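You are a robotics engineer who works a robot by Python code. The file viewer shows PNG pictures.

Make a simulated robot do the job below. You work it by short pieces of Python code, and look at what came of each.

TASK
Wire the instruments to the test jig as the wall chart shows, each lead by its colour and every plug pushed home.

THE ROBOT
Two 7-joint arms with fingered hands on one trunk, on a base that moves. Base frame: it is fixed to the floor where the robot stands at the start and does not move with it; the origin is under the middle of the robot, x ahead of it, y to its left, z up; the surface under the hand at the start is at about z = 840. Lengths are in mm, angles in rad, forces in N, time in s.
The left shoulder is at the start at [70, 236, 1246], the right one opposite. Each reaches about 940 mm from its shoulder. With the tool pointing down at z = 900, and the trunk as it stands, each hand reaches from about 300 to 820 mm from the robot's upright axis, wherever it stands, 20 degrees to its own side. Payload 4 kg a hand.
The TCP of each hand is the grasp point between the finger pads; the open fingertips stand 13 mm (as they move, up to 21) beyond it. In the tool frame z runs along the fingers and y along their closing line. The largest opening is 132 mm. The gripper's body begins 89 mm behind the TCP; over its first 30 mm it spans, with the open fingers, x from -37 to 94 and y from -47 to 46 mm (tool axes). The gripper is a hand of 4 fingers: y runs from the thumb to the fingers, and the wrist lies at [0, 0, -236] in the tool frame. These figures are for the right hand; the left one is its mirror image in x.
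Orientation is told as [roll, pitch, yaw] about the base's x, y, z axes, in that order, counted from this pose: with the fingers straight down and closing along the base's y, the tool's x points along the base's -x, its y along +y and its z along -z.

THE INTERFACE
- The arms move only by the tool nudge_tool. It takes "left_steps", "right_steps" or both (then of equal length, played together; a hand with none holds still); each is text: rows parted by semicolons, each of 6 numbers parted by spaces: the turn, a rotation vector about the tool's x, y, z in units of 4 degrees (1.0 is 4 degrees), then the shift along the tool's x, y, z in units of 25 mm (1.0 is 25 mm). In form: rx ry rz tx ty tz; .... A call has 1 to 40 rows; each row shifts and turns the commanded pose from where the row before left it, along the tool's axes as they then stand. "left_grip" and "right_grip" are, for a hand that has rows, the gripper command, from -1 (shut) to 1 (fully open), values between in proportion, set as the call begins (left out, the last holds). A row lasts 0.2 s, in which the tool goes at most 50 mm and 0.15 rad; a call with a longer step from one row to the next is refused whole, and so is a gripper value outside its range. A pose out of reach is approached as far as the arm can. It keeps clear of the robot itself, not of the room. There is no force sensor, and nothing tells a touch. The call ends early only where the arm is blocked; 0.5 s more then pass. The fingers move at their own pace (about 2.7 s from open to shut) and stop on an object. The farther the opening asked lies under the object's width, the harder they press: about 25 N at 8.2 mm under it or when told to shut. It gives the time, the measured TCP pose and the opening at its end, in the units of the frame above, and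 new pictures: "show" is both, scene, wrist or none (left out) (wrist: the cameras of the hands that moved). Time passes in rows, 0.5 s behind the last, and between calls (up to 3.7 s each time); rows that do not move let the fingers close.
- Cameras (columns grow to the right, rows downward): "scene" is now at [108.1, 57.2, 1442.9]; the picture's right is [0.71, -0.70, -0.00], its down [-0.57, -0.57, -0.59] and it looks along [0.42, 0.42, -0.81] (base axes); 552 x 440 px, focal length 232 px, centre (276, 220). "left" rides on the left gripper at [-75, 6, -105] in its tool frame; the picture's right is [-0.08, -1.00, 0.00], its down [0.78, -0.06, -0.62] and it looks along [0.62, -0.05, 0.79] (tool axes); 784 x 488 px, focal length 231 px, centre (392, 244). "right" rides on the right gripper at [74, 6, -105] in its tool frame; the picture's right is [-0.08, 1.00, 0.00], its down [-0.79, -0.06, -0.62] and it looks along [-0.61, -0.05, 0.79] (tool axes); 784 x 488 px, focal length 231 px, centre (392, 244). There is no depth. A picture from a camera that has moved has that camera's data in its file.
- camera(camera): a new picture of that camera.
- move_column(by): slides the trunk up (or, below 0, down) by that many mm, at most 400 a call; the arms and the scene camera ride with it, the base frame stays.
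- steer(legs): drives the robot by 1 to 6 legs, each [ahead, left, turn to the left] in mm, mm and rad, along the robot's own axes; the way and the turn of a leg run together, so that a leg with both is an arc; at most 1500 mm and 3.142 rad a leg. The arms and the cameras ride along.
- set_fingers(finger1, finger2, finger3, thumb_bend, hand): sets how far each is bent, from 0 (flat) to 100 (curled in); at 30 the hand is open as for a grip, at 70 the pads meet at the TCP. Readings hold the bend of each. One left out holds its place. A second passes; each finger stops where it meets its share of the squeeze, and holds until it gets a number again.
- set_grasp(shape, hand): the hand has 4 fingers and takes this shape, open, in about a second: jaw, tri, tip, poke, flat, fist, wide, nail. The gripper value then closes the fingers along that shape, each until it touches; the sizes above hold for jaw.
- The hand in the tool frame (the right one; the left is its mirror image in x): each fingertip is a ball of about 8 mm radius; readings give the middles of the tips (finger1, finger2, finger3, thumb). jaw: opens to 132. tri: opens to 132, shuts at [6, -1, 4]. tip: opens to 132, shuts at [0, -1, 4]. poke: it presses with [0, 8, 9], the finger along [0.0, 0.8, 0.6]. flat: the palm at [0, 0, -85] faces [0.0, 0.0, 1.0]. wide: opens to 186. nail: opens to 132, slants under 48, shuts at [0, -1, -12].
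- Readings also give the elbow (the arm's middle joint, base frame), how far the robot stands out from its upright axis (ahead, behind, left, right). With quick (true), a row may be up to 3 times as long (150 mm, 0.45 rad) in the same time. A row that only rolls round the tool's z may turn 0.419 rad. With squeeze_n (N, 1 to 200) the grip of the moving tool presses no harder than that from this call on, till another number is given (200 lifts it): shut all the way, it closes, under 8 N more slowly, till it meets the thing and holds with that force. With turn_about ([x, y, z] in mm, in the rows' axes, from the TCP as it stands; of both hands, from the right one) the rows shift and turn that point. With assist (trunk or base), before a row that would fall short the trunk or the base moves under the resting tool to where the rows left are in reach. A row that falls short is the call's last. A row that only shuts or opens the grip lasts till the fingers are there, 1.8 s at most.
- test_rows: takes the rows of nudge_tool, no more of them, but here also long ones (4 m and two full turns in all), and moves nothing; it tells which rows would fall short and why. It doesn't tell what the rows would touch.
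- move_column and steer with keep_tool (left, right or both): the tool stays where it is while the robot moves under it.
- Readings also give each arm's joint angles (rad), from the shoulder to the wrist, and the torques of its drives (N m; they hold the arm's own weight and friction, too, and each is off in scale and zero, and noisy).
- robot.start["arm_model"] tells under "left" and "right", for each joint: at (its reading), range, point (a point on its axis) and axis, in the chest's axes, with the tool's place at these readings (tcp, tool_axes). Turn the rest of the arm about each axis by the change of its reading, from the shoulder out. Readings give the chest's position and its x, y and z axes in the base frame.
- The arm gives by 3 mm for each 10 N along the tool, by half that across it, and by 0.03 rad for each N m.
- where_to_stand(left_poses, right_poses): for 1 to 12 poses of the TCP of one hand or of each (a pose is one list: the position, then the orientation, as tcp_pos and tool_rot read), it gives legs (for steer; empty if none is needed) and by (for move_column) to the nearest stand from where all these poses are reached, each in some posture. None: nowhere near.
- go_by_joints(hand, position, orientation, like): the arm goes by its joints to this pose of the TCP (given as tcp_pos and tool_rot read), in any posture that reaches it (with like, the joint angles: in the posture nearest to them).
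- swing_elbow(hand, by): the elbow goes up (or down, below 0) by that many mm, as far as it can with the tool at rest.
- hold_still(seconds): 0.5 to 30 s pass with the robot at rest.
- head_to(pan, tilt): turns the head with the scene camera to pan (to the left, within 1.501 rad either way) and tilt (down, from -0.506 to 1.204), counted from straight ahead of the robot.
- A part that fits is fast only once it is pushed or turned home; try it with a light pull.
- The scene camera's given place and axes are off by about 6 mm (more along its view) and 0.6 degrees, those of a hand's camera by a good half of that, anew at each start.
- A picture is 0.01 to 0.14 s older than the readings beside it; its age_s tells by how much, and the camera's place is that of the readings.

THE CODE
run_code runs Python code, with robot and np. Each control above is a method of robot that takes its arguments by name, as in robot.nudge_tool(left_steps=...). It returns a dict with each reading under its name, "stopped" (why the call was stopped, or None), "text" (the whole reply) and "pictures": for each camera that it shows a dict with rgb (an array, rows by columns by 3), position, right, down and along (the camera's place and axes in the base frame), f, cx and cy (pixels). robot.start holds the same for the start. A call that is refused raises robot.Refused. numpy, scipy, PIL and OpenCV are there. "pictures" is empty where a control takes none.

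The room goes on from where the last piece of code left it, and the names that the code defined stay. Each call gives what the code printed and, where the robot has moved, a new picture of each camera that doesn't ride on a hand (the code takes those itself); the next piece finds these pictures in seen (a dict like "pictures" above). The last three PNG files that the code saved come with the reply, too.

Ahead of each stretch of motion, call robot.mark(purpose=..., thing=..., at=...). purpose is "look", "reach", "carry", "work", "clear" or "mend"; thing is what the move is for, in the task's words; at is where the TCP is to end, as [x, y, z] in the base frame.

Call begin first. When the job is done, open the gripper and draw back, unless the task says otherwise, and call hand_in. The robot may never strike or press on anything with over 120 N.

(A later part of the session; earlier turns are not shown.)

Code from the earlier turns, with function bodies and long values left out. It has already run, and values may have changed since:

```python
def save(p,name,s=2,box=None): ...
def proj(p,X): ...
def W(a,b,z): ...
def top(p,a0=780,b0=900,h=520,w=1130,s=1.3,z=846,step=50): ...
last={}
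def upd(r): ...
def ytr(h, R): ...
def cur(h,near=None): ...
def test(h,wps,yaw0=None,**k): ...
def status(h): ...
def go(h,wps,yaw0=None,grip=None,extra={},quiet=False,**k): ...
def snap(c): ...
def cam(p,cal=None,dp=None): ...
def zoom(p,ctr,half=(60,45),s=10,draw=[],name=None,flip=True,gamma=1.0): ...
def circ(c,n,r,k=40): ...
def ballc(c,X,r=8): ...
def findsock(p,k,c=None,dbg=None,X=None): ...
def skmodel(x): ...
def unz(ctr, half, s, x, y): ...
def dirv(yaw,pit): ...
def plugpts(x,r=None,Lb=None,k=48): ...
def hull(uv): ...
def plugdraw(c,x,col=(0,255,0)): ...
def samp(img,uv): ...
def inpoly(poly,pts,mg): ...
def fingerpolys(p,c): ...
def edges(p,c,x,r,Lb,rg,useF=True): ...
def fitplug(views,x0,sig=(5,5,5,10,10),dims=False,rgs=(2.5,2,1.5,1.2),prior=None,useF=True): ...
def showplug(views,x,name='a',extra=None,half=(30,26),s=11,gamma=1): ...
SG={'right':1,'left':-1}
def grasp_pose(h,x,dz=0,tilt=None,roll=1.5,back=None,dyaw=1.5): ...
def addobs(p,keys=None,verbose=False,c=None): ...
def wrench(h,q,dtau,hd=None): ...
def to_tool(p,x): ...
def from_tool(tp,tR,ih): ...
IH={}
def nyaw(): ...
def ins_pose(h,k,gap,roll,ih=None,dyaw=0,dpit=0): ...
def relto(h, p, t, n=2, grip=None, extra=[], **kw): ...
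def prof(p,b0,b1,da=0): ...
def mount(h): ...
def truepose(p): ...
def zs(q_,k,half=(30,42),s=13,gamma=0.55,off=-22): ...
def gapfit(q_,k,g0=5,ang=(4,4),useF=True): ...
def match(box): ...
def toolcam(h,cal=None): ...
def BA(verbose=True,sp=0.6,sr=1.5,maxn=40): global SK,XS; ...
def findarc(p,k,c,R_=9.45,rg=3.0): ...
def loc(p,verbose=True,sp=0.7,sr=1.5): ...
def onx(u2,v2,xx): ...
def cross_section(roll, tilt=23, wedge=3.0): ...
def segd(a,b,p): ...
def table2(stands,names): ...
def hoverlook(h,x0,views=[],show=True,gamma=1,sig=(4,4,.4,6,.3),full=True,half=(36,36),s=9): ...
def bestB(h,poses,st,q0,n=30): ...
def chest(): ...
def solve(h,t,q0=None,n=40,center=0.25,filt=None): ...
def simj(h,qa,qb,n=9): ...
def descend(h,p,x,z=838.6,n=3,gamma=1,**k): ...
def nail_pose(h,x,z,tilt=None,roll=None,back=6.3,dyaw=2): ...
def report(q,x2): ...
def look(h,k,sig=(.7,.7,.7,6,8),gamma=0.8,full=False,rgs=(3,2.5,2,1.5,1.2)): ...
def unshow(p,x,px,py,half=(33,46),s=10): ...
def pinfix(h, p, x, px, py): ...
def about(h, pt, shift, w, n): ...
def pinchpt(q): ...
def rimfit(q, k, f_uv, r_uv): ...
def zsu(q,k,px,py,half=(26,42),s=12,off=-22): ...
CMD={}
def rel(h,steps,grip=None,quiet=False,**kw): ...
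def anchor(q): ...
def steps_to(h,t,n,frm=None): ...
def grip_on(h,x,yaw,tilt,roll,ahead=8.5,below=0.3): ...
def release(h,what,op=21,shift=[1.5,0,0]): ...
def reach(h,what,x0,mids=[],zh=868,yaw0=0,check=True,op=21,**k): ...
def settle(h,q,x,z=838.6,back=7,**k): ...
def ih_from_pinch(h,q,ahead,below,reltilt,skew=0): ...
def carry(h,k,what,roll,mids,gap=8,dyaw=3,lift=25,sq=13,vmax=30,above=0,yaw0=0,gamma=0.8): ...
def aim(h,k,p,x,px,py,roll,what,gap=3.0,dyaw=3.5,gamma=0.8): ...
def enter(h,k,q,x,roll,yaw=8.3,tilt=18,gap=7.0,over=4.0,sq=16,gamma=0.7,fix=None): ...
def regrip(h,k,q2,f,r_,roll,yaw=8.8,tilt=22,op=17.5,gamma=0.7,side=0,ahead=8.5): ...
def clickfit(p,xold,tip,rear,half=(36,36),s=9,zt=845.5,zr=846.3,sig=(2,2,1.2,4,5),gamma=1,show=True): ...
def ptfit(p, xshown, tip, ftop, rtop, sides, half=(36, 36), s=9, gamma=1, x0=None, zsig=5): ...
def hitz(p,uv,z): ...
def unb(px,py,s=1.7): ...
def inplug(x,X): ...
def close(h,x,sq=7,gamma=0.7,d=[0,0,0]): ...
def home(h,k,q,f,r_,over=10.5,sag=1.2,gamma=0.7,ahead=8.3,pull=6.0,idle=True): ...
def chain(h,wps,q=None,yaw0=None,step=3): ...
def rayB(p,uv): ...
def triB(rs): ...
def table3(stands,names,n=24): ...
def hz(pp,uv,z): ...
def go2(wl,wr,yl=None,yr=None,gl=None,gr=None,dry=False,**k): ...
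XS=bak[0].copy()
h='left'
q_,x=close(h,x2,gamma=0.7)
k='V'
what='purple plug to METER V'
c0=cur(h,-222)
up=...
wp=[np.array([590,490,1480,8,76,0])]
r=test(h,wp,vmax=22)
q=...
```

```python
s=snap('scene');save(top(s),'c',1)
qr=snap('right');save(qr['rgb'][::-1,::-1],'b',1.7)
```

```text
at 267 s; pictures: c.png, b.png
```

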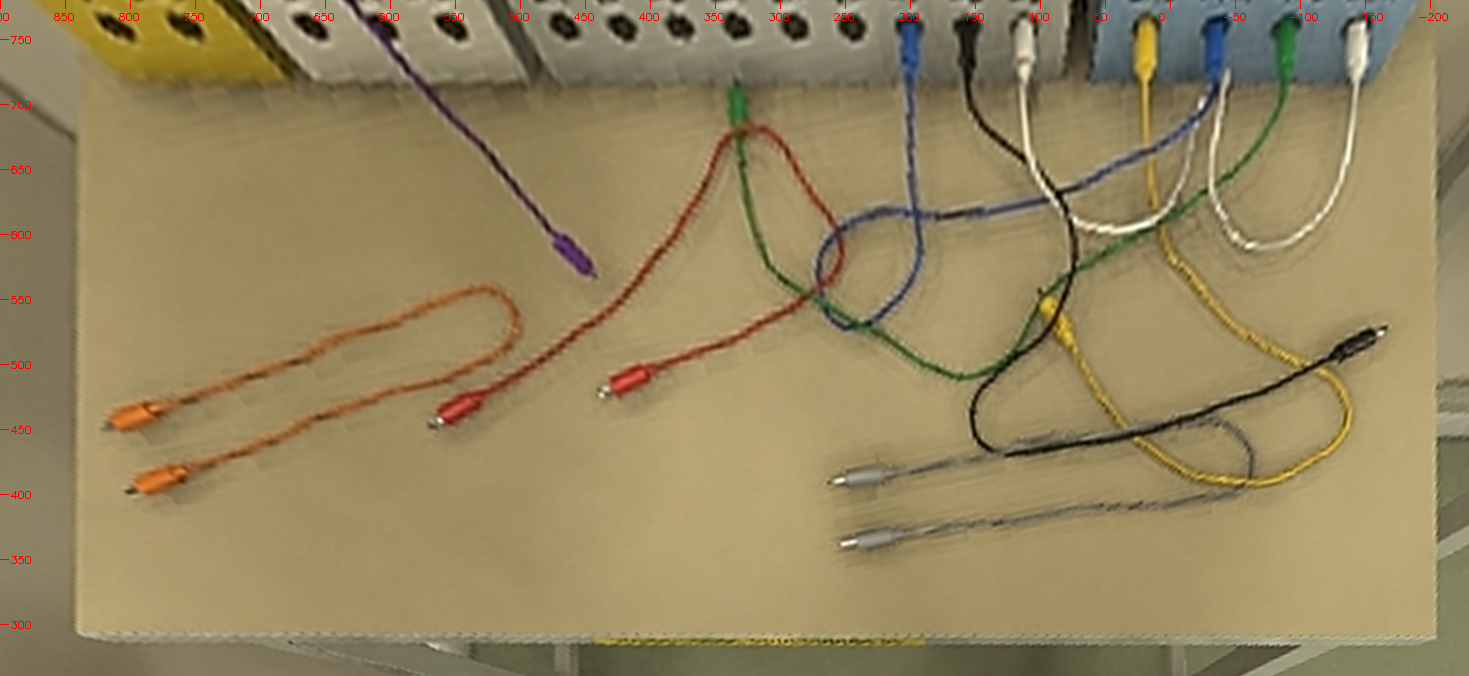

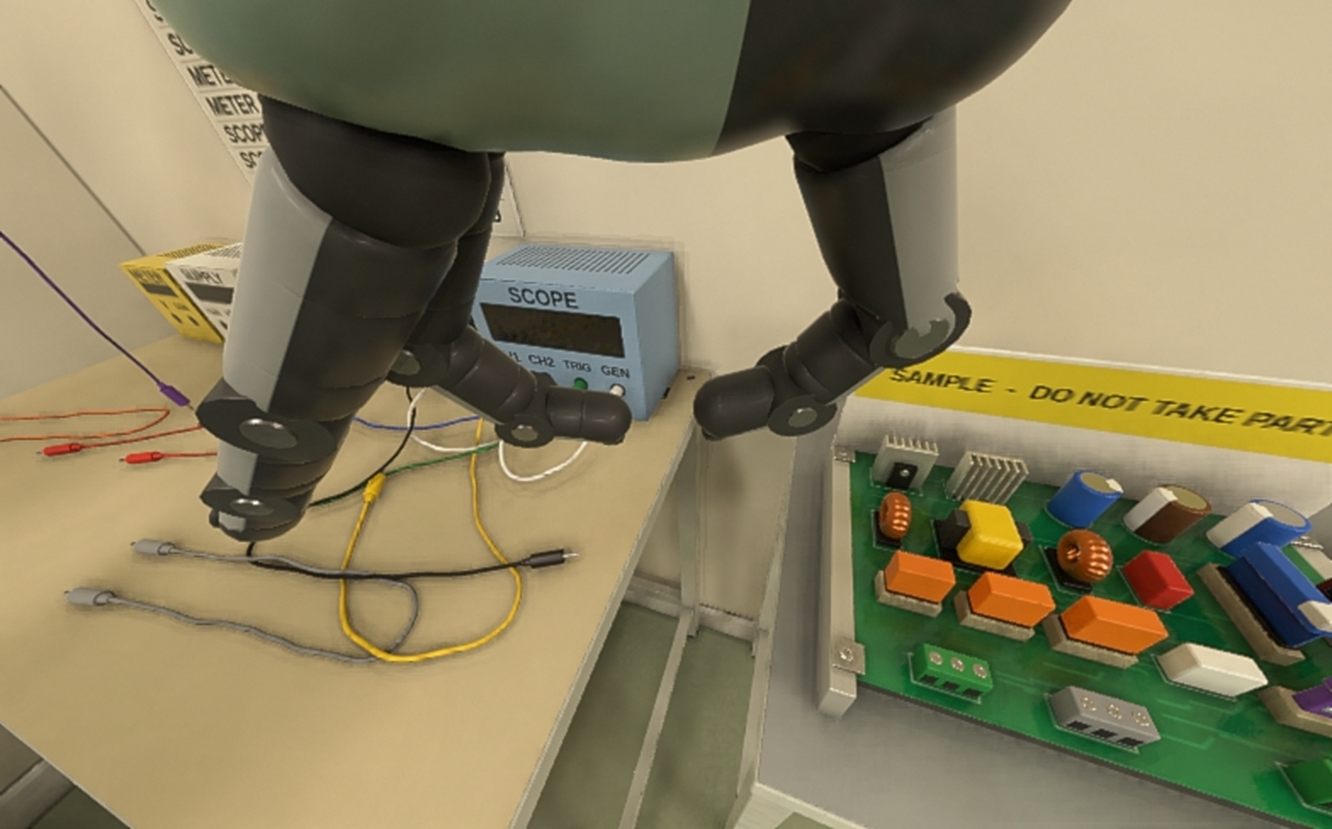

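```python
roll=0
IH[h]=ih_from_pinch(h,q,8.0,4.0,11,-0.5)
t=ins_pose(h,k,8,roll,dyaw=-3,dpit=4);print(t)
w1=[np.array([625,535,1488,14,76,0]),np.array([632,555,1460,16,73,0]),np.array([640,625,1410,22,66,0])]
w2=[np.array([645,720,1300,28,55,0]),np.array([645,790,1130,26,38,0]),np.array([645,805,980,15,24,0]),np.array([655,778,905,3,17,0]),t+[-20,0,4,0,0,0],t]
chain(h,w1+w2,step=2)
r=test(h,w1+w2)
```

```text
[691.38 762.45 875.97  -4.36  15.     0.  ]
[ 605.  509. 1484.   11.   76.   -0.] [ 2.72  1.1  -1.76  1.97 -1.43 -0.32  0.93] 0.04 [ 183.  661. 1417.]
[ 634.  569. 1450.   17.   72.    0.] [ 2.68  1.12 -1.85  1.86 -1.41 -0.37  0.87] 0.05 [ 190.  665. 1407.]
[ 640.  635. 1398.   23.   65.    0.] [ 2.64  1.17 -1.91  1.77 -1.42 -0.38  0.81] 0.04 [ 188.  675. 1387.]
[ 643.  689. 1336.   26.   59.    0.] [ 2.56  1.25 -1.92  1.69 -1.41 -0.39  0.73] 0.06 [ 187.  686. 1359.]
[ 645.  734. 1266.   28.   52.    0.] [ 2.43  1.31 -1.91  1.6  -1.37 -0.36  0.63] 0.1 [ 187.  694. 1333.]
[ 645.  766. 1189.   27.   44.    0.] [ 2.28  1.34 -1.89  1.49 -1.3  -0.29  0.51] 0.17 [ 190.  698. 1313.]
[ 645.  791. 1109.   24.   36.    0.] [ 2.11  1.33 -1.89  1.33 -1.22 -0.17  0.37] 0.25 [ 203.  696. 1299.]
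[ 645.  800. 1026.   18.   28.    0.] [ 1.93  1.27 -1.91  1.15 -1.14 -0.01  0.22] 0.33 [ 229.  688. 1287.]
[650. 792. 945.   9.  21.   0.] [ 1.74  1.12 -1.94  0.92 -1.07  0.19  0.03] 0.4 [ 278.  666. 1268.]
[673. 763. 880.  -4.  15.   0.] [ 1.57  0.85 -2.09  0.55 -1.    0.5  -0.17] 0.47 [ 350.  609. 1235.]
[691. 762. 876.  -4.  15.   0.] [ 1.55  0.74 -2.31  0.41 -0.85  0.72 -0.04] 0.25 [ 373.  582. 1223.]
20 rows
every row is in reach
left fingertips at the last pose, as now bent (base frame): [[406.0, 858.0, 867.0], [406.0, 934.0, 884.0], [448.0, 875.0, 877.0], [400.0, 957.0, 886.0]]
at 270 s; pictures: scene
```

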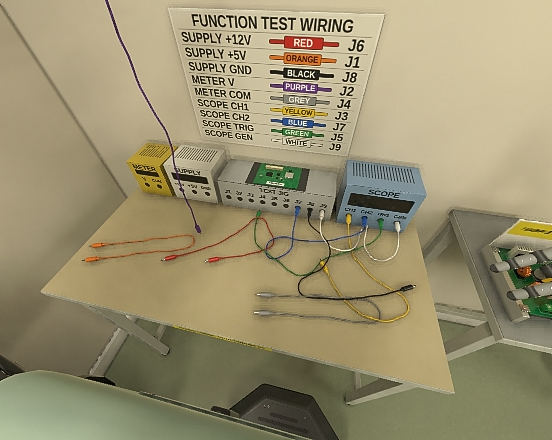

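```python
roll=6.5
t=ins_pose(h,k,8,roll,dyaw=-3,dpit=4);print(t)
w2=[np.array([645,720,1300,28,55,0]),np.array([645,790,1130,26,38,0]),np.array([645,805,980,15,24,3]),np.array([655,778,905,3,17,6]),t+[-20,0,4,0,0,0],t]
r=test(h,w1+w2+[t+[14,0,0,-4,3,0],t+[30,0,0,-5,8,0]])
if r['text'].startswith('every'):
    go(h,w1,vmax=14)
    s=snap('scene');save(top(s),'c',1)
```

```text
[691.44 763.21 875.83  -3.91  14.97   6.5 ]
22 rows
every row is in reach
left fingertips at the last pose, as now bent (base frame): [[429.0, 870.0, 854.0], [433.0, 943.0, 882.0], [470.0, 882.0, 871.0], [428.0, 966.0, 887.0]]
left t 273.4 pose [ 639.5  625.3 1407.7   21.5   65.9   -0.1] open 5.4 q [ 2.6   1.17 -1.82  1.77 -1.46 -0.38  0.81] elbow [ 194.  675. 1384.] stopped None
   tips [[-23.0, 84.6, 2.0], [-0.4, 9.8, -10.0], [22.5, 77.8, 5.0], [-0.3, -14.4, -11.8]] tq [9.86, -9.29, 6.1, -2.45, 1.09, -0.95, -0.03]
at 273 s; pictures: scene, c.png
```

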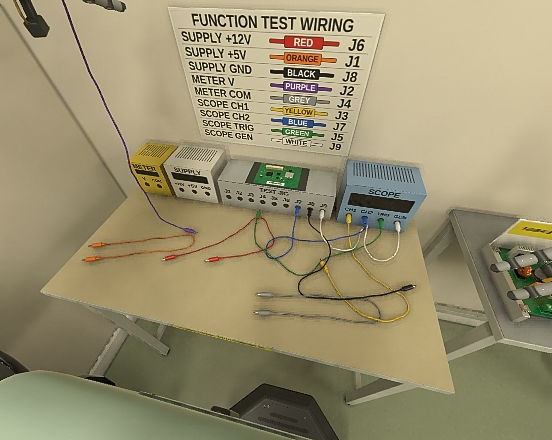

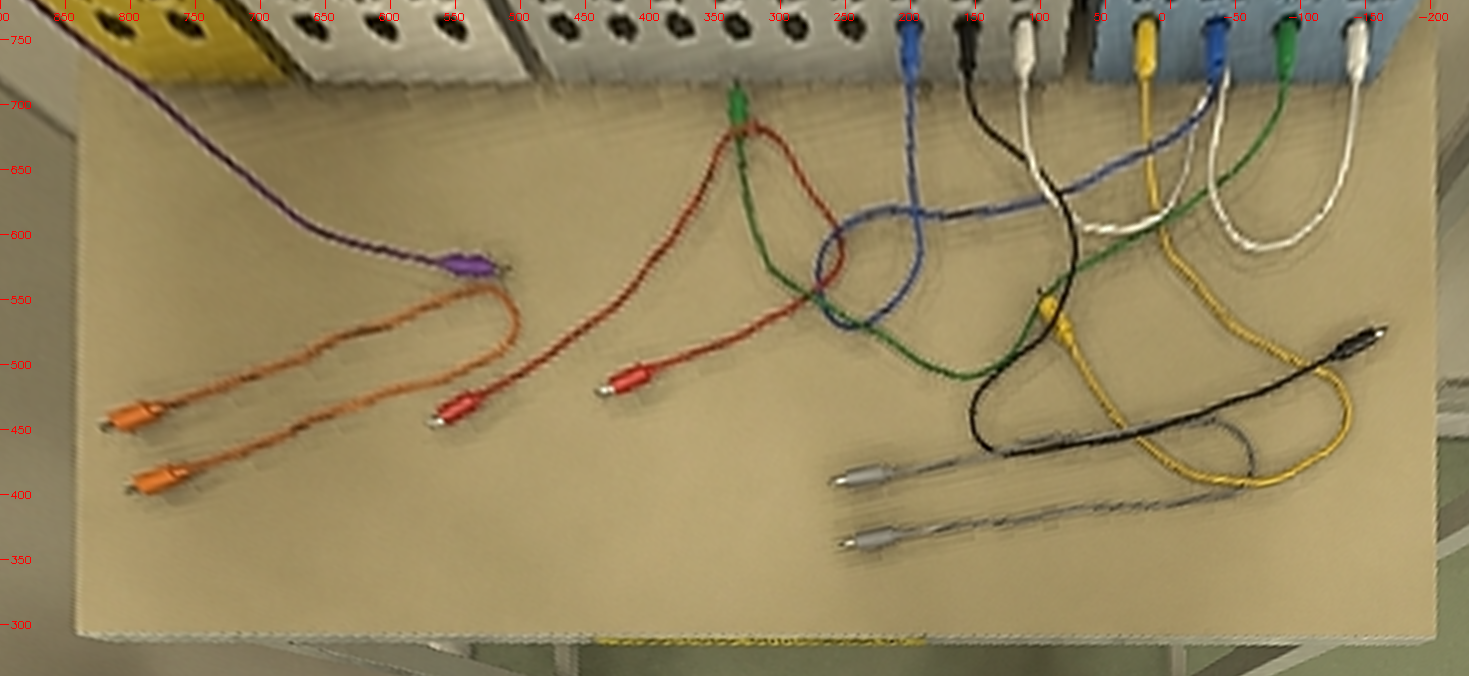

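```python
w2=[np.array([665,720,1310,28,55,0]),np.array([660,800,1140,26,38,0]),np.array([645,815,980,15,24,3]),np.array([655,780,905,3,17,6]),t+[-20,0,4,0,0,0],t]
r=test(h,w2)
if r['text'].startswith('every'):
    go(h,w2,vmax=34)
    p,x,e=look(h,k,full=True)
    s=snap('scene');save(top(s),'c',1)
```

```text
16 rows
every row is in reach
left fingertips at the last pose, as now bent (base frame): [[406.0, 861.0, 860.0], [405.0, 935.0, 886.0], [448.0, 878.0, 870.0], [399.0, 958.0, 890.0]]
left t 278.1 pose [689.8 763.6 879.3  -3.4  14.8   6.3] open 5.4 q [ 1.64  0.86 -2.19  0.7  -0.92  0.37 -0.04] elbow [ 345.  613. 1249.] stopped None
   tips [[-23.0, 84.6, 2.0], [-0.4, 9.8, -10.0], [22.5, 77.8, 5.0], [-0.3, -14.4, -11.8]] tq [18.03, -1.17, 4.28, -3.45, 0.48, -0.09, 0.02]
loc [ 0.46 -1.77 -0.54 -1.09  0.13  0.57] {'V*': [-0.4, -0.1], 'COM*': [-0.5, -0.1], 'P12': [1.0, -0.1], 'P5': [-0.0, 0.1]}
moved in hand [-0.87 -0.05  0.59 -0.37  6.52] sd [0.46 0.08 0.35 0.37 1.02]
true [690.59 762.79 878.96] plug [694.86 763.29 886.7   -3.63  10.55] ahead of pinch 6.8 side 0.1 below 4.1 skew -0.8 rel tilt 4.5
tip - socket [-10.09  -0.14   6.7 ]
at 278 s; pictures: scene, a.png, b.png, c.png
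```

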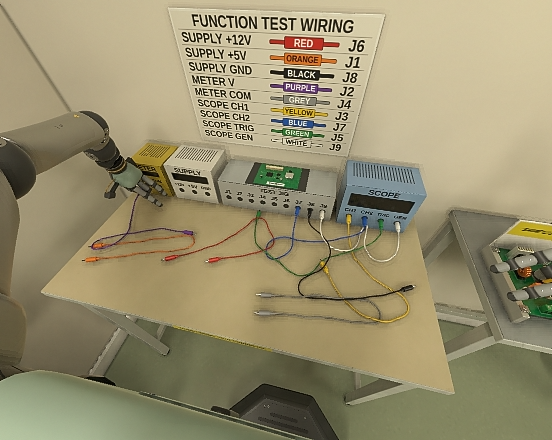

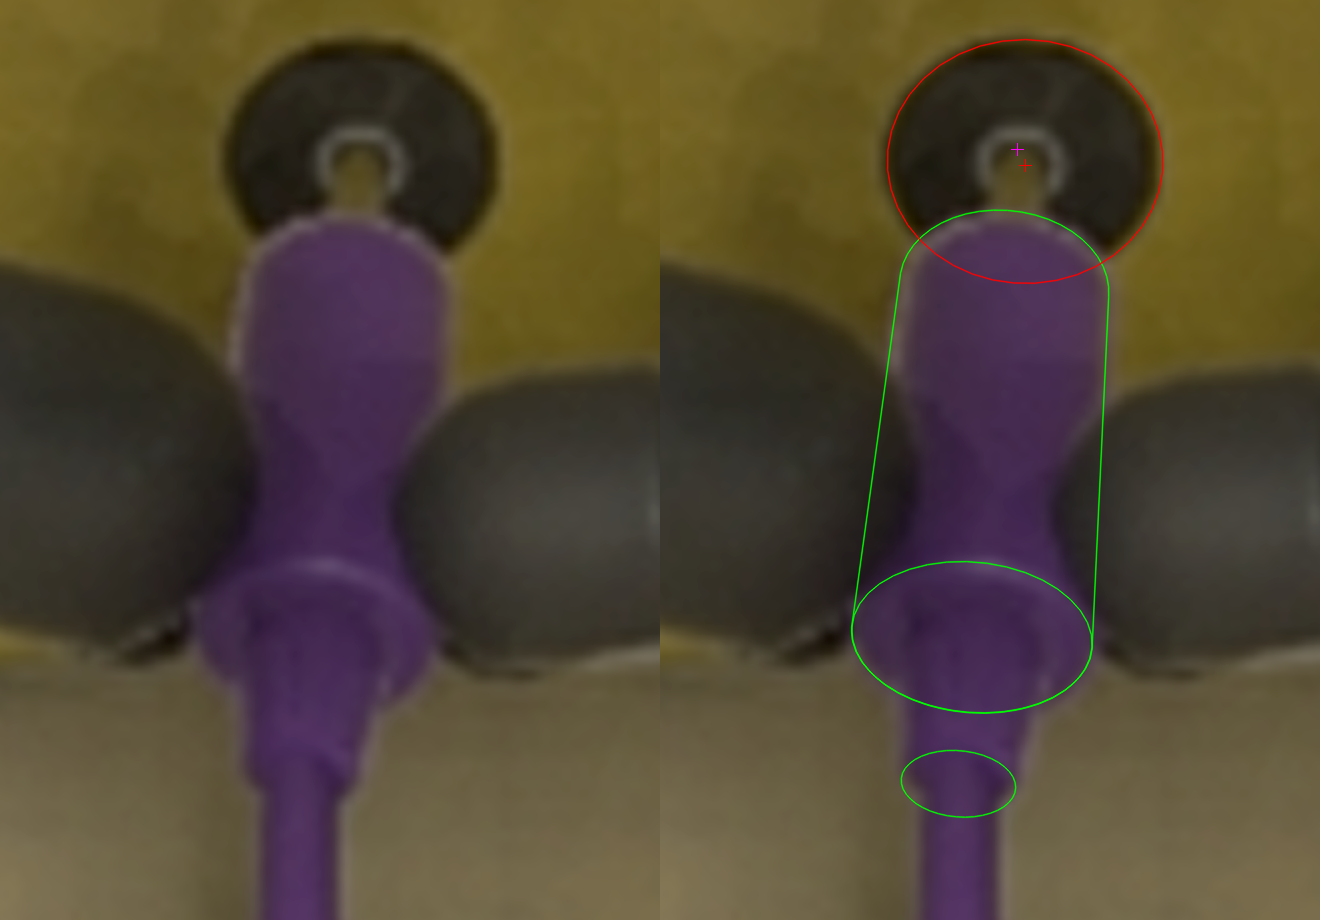

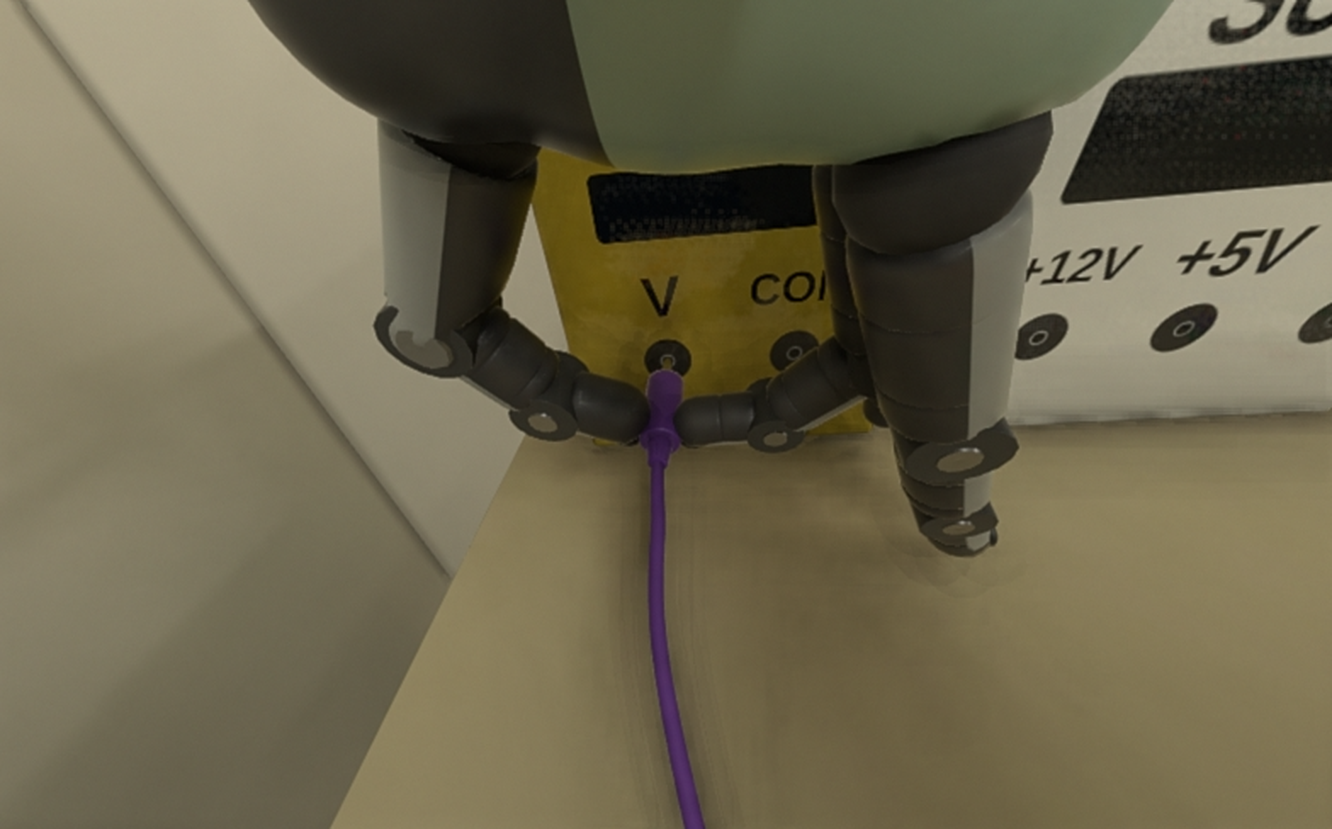

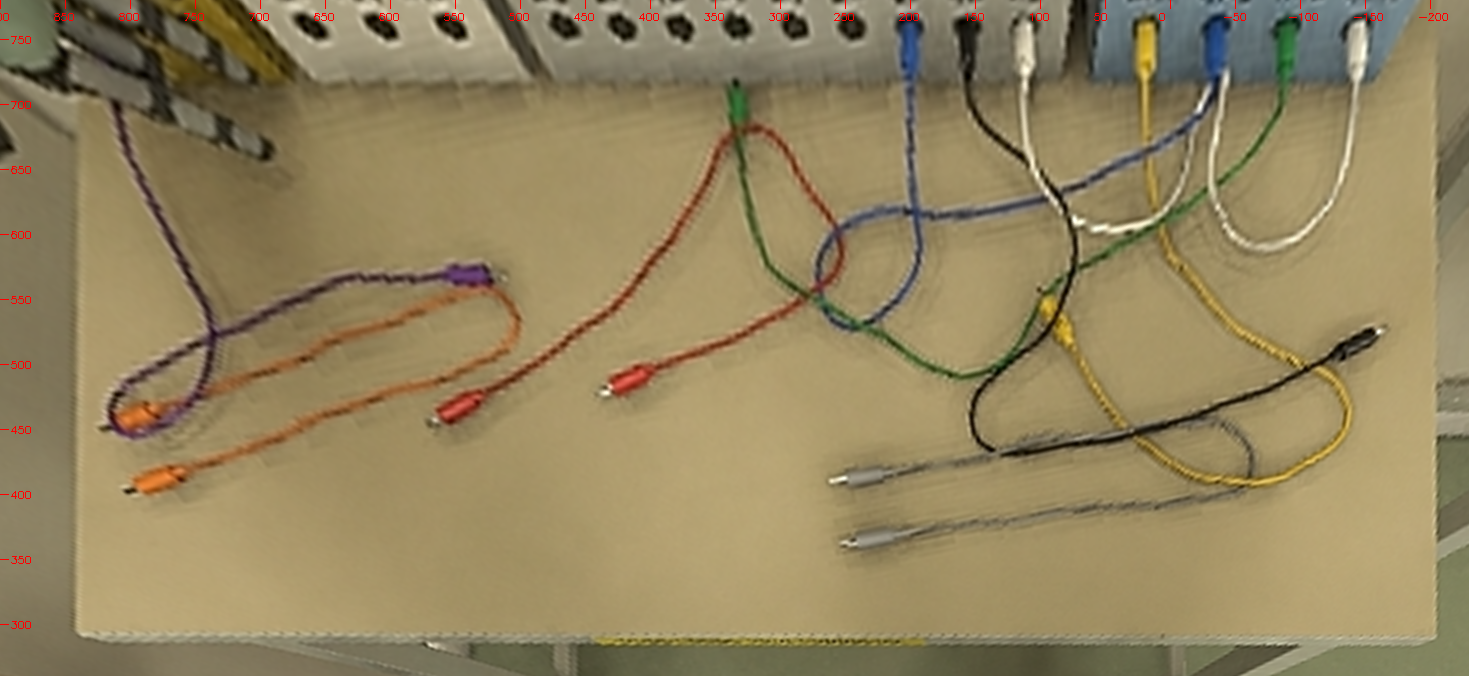

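```python
XS[3]+=0.7;SK=skmodel(XS);dp0=p['dp'].copy();tp0=truepose(p)[0];ih_=to_tool(p,x)
uvtip=unshow(p,x,357,160)
p=loc(p);x=from_tool(*truepose(p),ih_)
def aim(h,k,p,x,px,py,roll,what,gap=3.0,dyaw=3.5,gamma=0.8,dpit=None):
    x=pinfix(h,p,x,px,py);anchor(p)
    t=ins_pose(h,k,gap,roll,dyaw=SG[h]*dyaw,dpit=x[4] if dpit is None else dpit)
    robot.mark(purpose='work',thing=what,at=W(*(t[:3]+[17,0,0])).tolist())
    print('delta',t[:3]-CMD[h][0],t);rel(h,steps_to(h,t,2))
    q=loc(snap(h),False);x2=from_tool(*truepose(q),IH[h]);q['x']=x2;anchor(q)
    print('tip - socket',x2[:3]+dirv(*x2[3:])*26.25-SK[k],x2)
    showplug([q],x2,'a',extra=lambda c:[(proj(c,circ(SK[k],[1,0,0],9.4)),(255,0,0)),(proj(c,SK[k]),(255,0,0))],half=(33,46),s=10,gamma=gamma)
    return q,x2
r=test(h,[np.array([699,763,875,-4,12.5,6.5]),np.array([712,763,878,-8.3,17,6.5])],vmax=4)
if r['text'].startswith('every'): p,x=aim(h,k,p,x,357,160,roll,what,dpit=6.5)
```

```text
loc [ 0.09 -1.12 -0.35 -1.46  0.09  0.12] {'V*': [-0.3, -0.1], 'COM*': [-0.3, -0.2], 'P12': [0.6, -0.1], 'P5': [-0.1, 0.1]}
7 rows
every row is in reach
left fingertips at the last pose, as now bent (base frame): [[420.0, 868.0, 857.0], [425.0, 942.0, 884.0], [463.0, 881.0, 870.0], [420.0, 965.0, 889.0]]
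plug [694.54 763.95 886.6   -3.58   9.32] tip [720.4  762.34 890.85]
delta [ 6.81  0.69 -4.55] [697.03 764.13 874.59  -4.41  12.16   6.5 ]
left t 279.6 pose [698.5 763.6 872.6  -4.6  12.2   6.8] open 5.8 q [ 1.58  0.73 -2.28  0.48 -0.93  0.52 -0.07] elbow [ 377.  580. 1234.] stopped None
   tips [[-23.0, 84.6, 2.0], [0.2, 9.3, -10.8], [22.5, 77.8, 5.0], [-0.3, -14.4, -11.8]] tq [19.61, -0.29, 3.16, -3.94, 0.41, 0.04, 0.0]
tip - socket [-1.78 -0.7  -0.62] [702.95 763.84 881.18  -4.49   6.58]
at 280 s; pictures: scene, a.png
```

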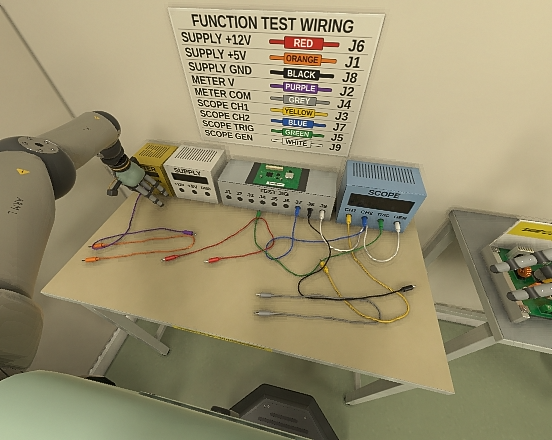

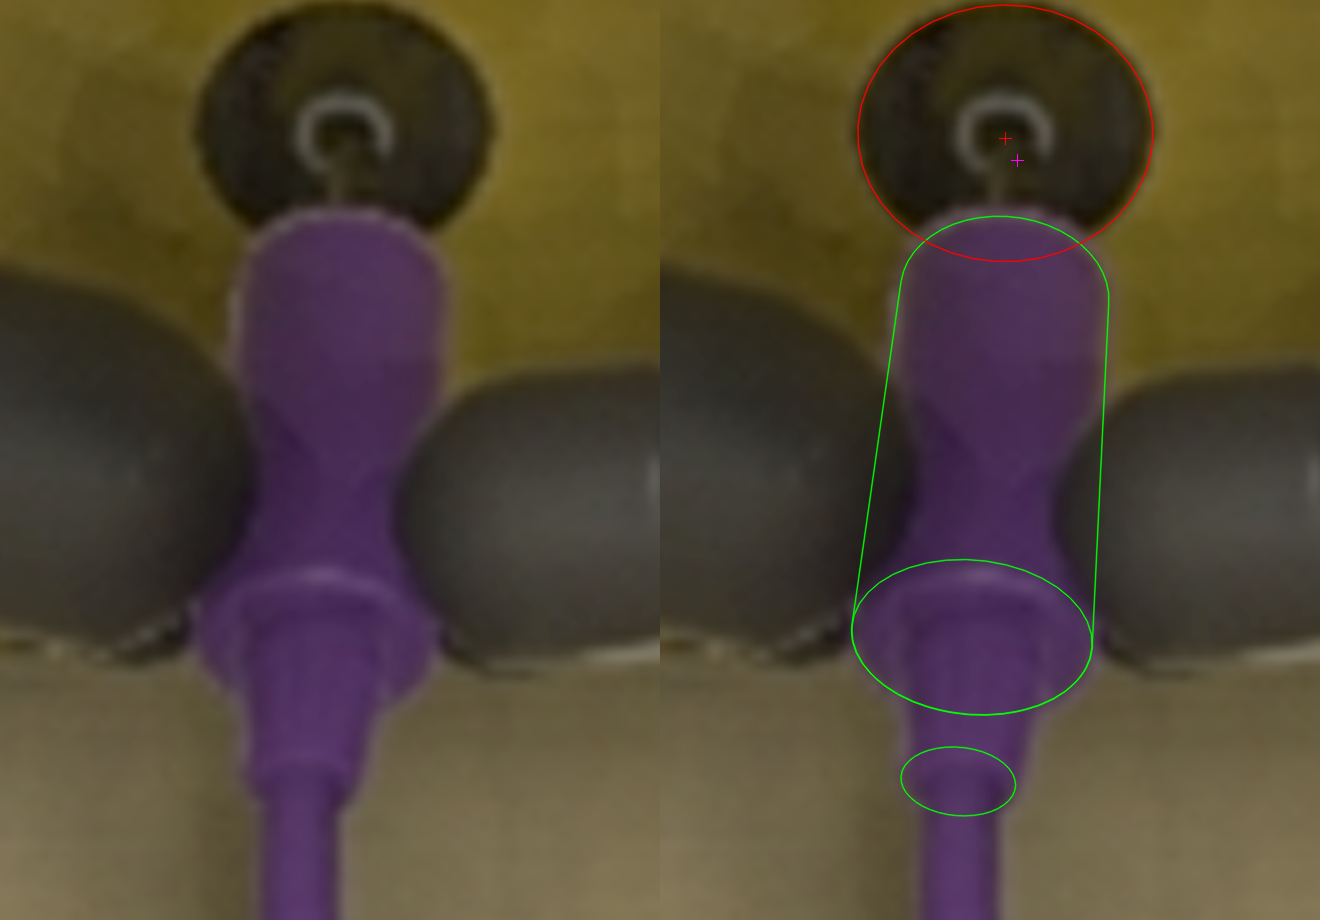

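```python
p2=enter(h,k,p,x,roll,yaw=8.8,tilt=17,gamma=0.7,fix=(0.55,0.35))
tp,tR=truepose(p2)
for i,t_ in enumerate(p2['tips']): print(i,t_,tp+tR@t_)
```

```text
left t 281.1 pose [706.8 764.5 876.1  -8.6  16.3   6.5] open 5.2 q [ 1.6   0.8  -2.21  0.57 -0.87  0.47 -0.13] elbow [ 358.  599. 1238.] stopped None
   tips [[-23.0, 84.6, 2.0], [0.1, 9.2, -11.3], [22.5, 77.8, 5.0], [0.2, -15.3, -11.1]] tq [21.31, -3.93, 5.53, -2.84, 2.01, 0.71, -0.1]
[706.47 764.46 876.46] cmd [710.17 761.77 879.49] [18.0, 74.0, 26.0, 57.0]
0 [-23.   84.6   2. ] [672.96 685.43 858.54]
1 [  0.1   9.2 -11.3] [701.9  754.65 886.22]
2 [22.5 77.8  5. ] [717.82 684.45 869.12]
3 [  0.2 -15.3 -11.1] [705.64 778.72 888.84]
at 281 s; pictures: scene, a.png
```

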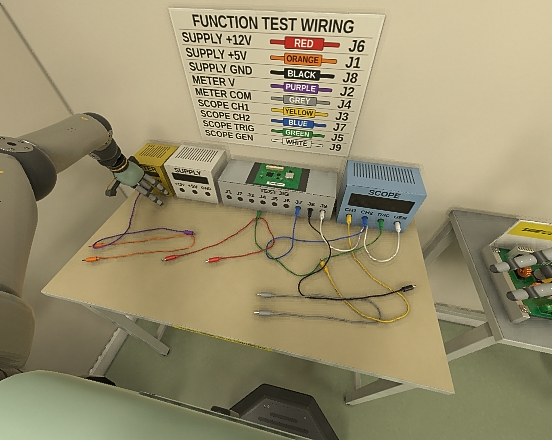

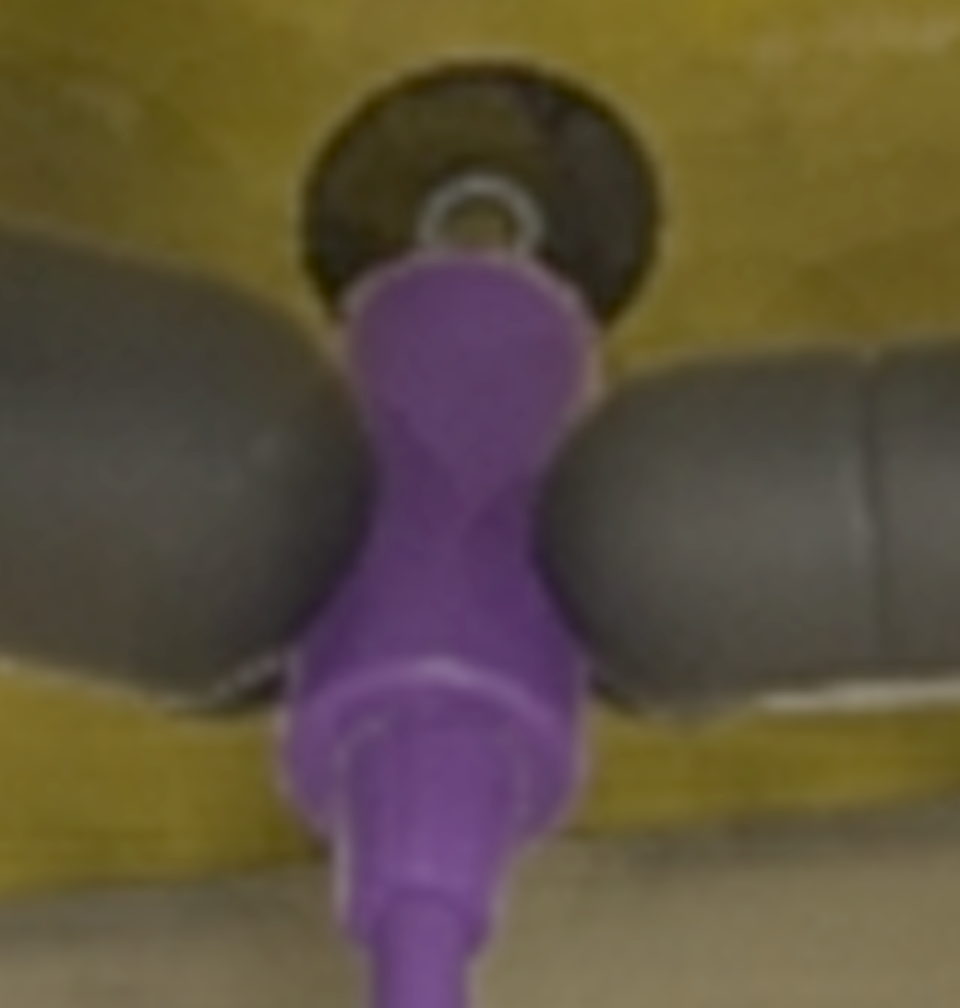

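```python
xr=rimfit(p2,k,zsu(p2,k,470,252,(40,42)),zsu(p2,k,436,668,(40,42)));report(p2,xr)
showplug([p2],xr,'a',half=(36,48),s=10,gamma=0.7,extra=lambda c:[(proj(c,circ(SK[k],[1,0,0],9.4)),(255,0,0)),(proj(c,SK[k]),(255,0,0))])
save(p2['rgb'][::-1,::-1],'b',1.7)
print(p2['dp'],p2['all'].keys())
print(gapfit(p2,k,9,ang=(6,8)))
```

```text
gap 10.0 yaw -7.6 pitch 7.1 res [ 0.03  0.   -0.   -0.  ]
true [706.47 764.46 876.46] plug [707.88 765.53 881.92  -7.55   7.14] ahead of pinch 3.5 side 0.5 below 6.0 skew -1.7 rel tilt 9.3
[ 0.26 -0.21  0.58 -0.84 -0.05  1.93] dict_keys(['V', 'COM', 'P12', 'P5', 'GND'])
  gap 11.83 [-1.87 -9.51] [1.62 0.55 2.43]
  gap 12.54 [-2.08 -8.69] [1.71 0.5  2.4 ]
  gap 10.23 [-7.13  4.52] [0.76 0.32 1.7 ]
[704.94 763.44 888.77  -2.08  -8.69]
at 281 s; pictures: a.png, b.png
```

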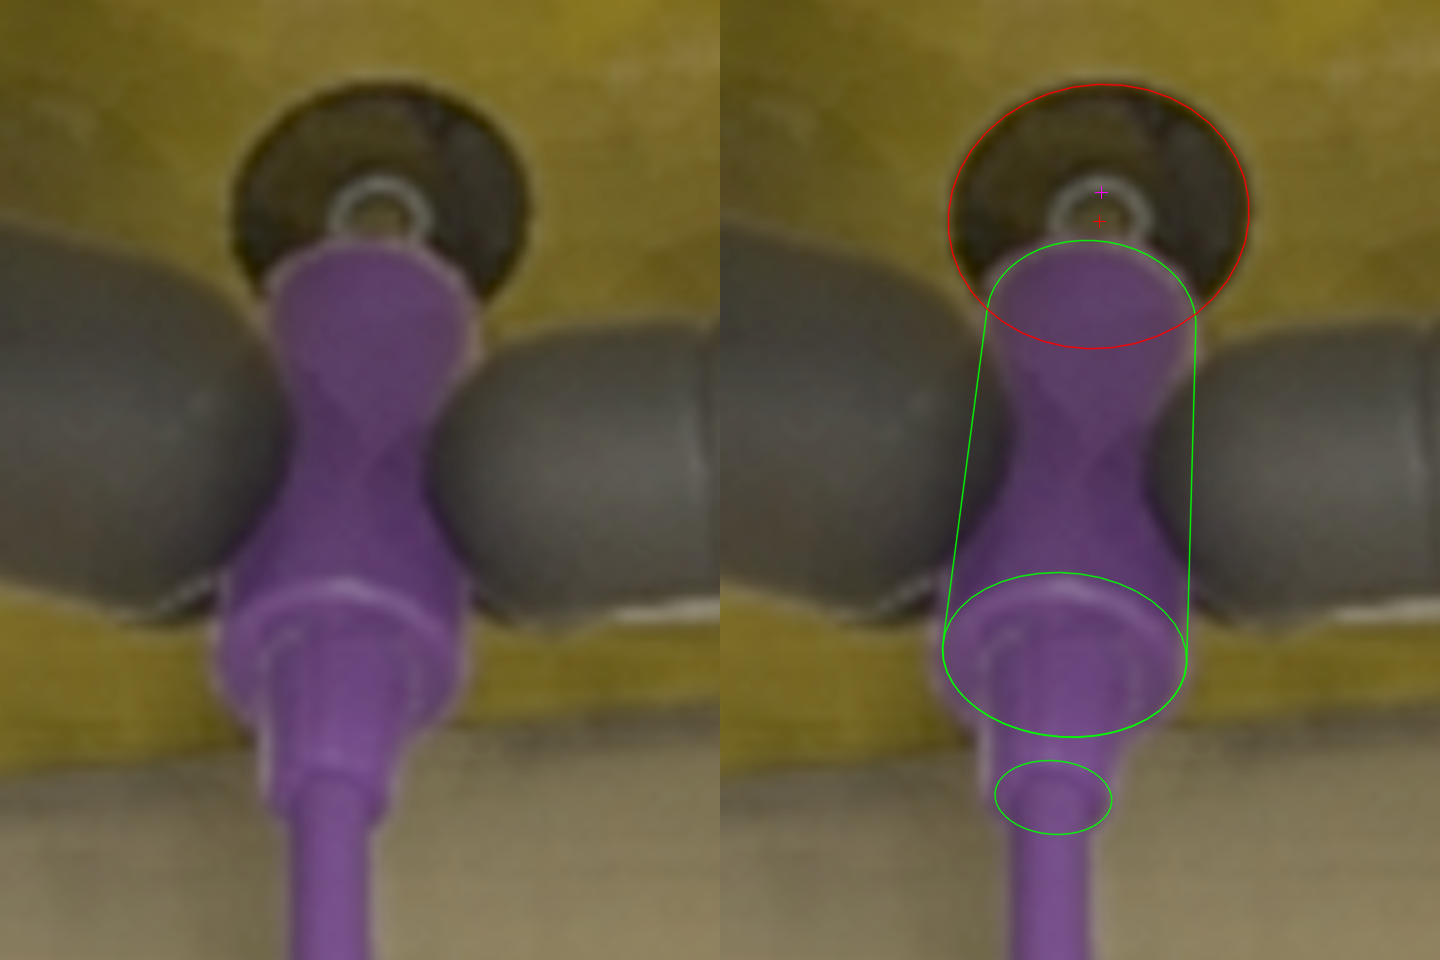

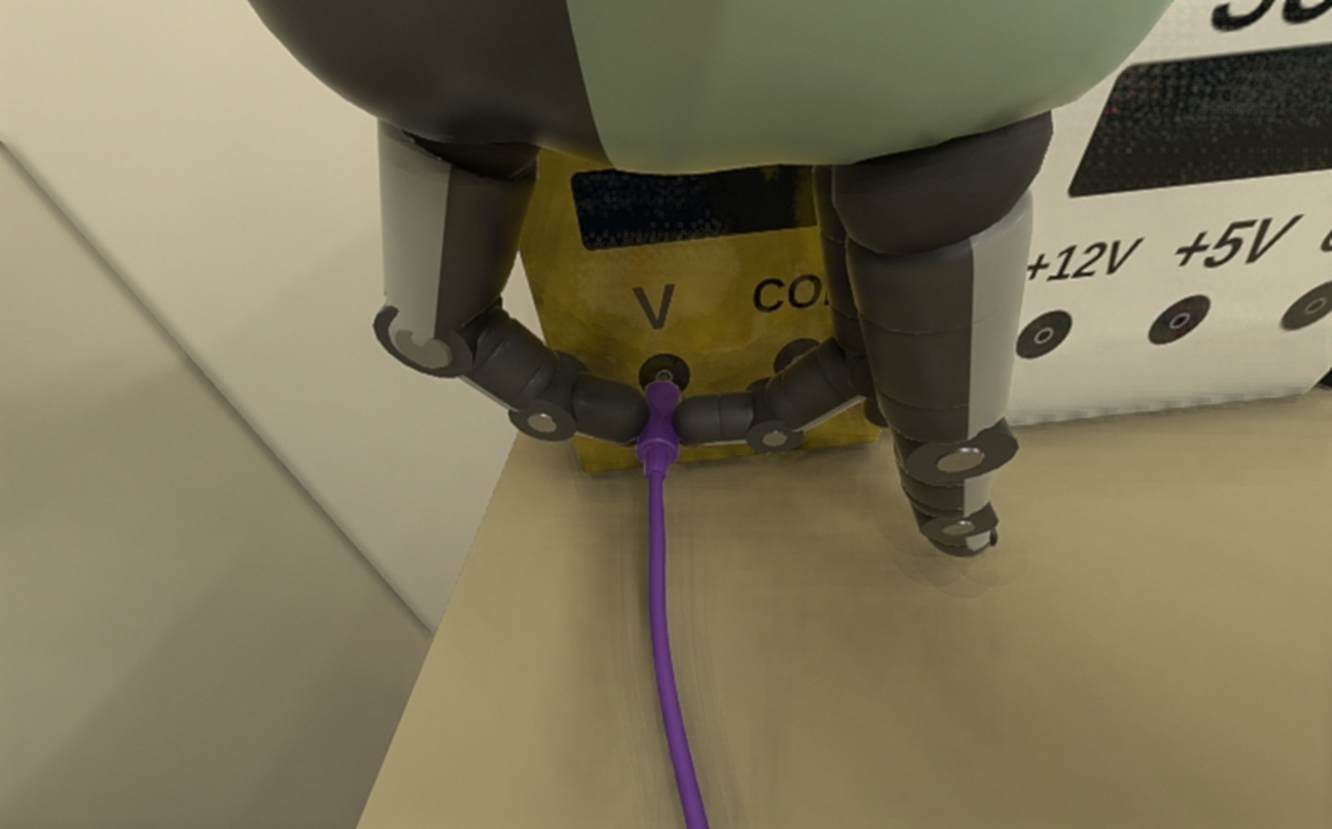

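```python
robot.mark(purpose='mend',thing=what,at=W(710,762,879).tolist())
upd(robot.set_fingers(finger3=0,hand=h))
rel(h,steps_to(h,np.array([706.0,762.0,879.5,-6.0,15.5,6.5]),2))
p3=loc(snap(h),False);print(truepose(p3)[0],CMD[h][0],last[h+'_bend'])
tp,tR=truepose(p3)
for i,t_ in enumerate(p3['tips']): print(i,t_,tp+tR@t_)
save(zs(p3,k,(40,42),12,0.7),'a',1)
```

```text
left t 282.7 pose [707.6 762.9 877.9  -6.1  15.4   6.2] open 87.7 q [ 1.59  0.78 -2.21  0.55 -0.9   0.47 -0.1 ] elbow [ 367.  592. 1239.] stopped None
   tips [[-23.0, 84.6, 2.0], [0.1, 9.2, -11.3], [23.5, 97.6, -8.1], [0.2, -15.3, -11.1]] tq [19.23, -1.28, 3.82, -2.92, 0.58, 0.77, -0.14]
[706.63 762.81 877.17] [706.  762.  879.5] [18.0, 74.0, 5.0, 57.0]
0 [-23.   84.6   2. ] [676.32 682.31 860.08]
1 [  0.1   9.2 -11.3] [702.67 752.84 887.04]
2 [23.5 97.6 -8.1] [716.66 662.65 880.56]
3 [  0.2 -15.3 -11.1] [705.39 777.07 889.51]
at 283 s; pictures: scene, a.png
```

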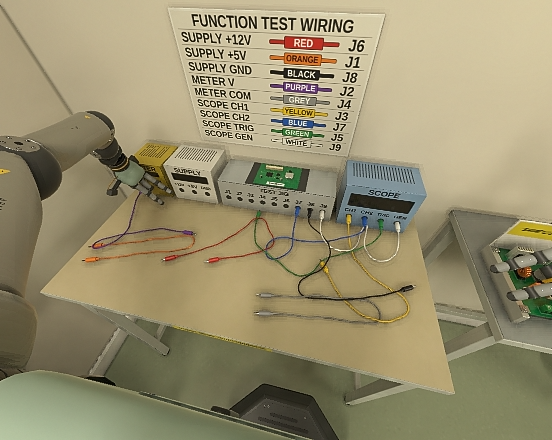

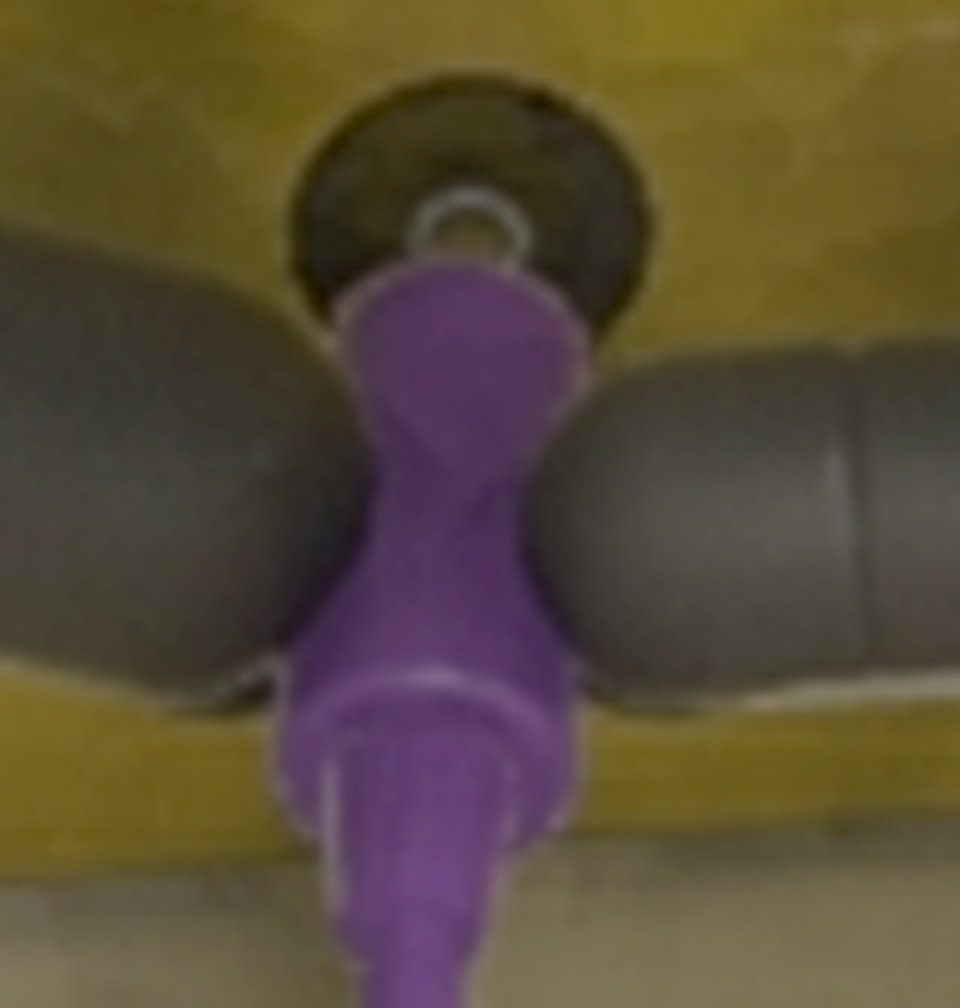

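```python
xr=rimfit(p3,k,zsu(p3,k,462,262,(40,42)),zsu(p3,k,432,678,(40,42)));report(p3,xr)
showplug([p3],xr,'a',half=(36,48),s=10,gamma=0.7,extra=lambda c:[(proj(c,circ(SK[k],[1,0,0],9.4)),(255,0,0)),(proj(c,SK[k]),(255,0,0))])
save(np.hstack([zoom(q__,(392,247),(26,42),9,gamma=0.6) for q__ in (q_,p,p2,p3)]),'b',1)
```

```text
gap 10.1 yaw -4.4 pitch 5.9 res [ 0.04  0.   -0.   -0.  ]
true [706.63 762.81 877.17] plug [707.59 764.28 882.42  -4.4    5.87] ahead of pinch 3.0 side 0.3 below 6.1 skew -2.3 rel tilt 9.6
at 283 s; pictures: a.png, b.png
```

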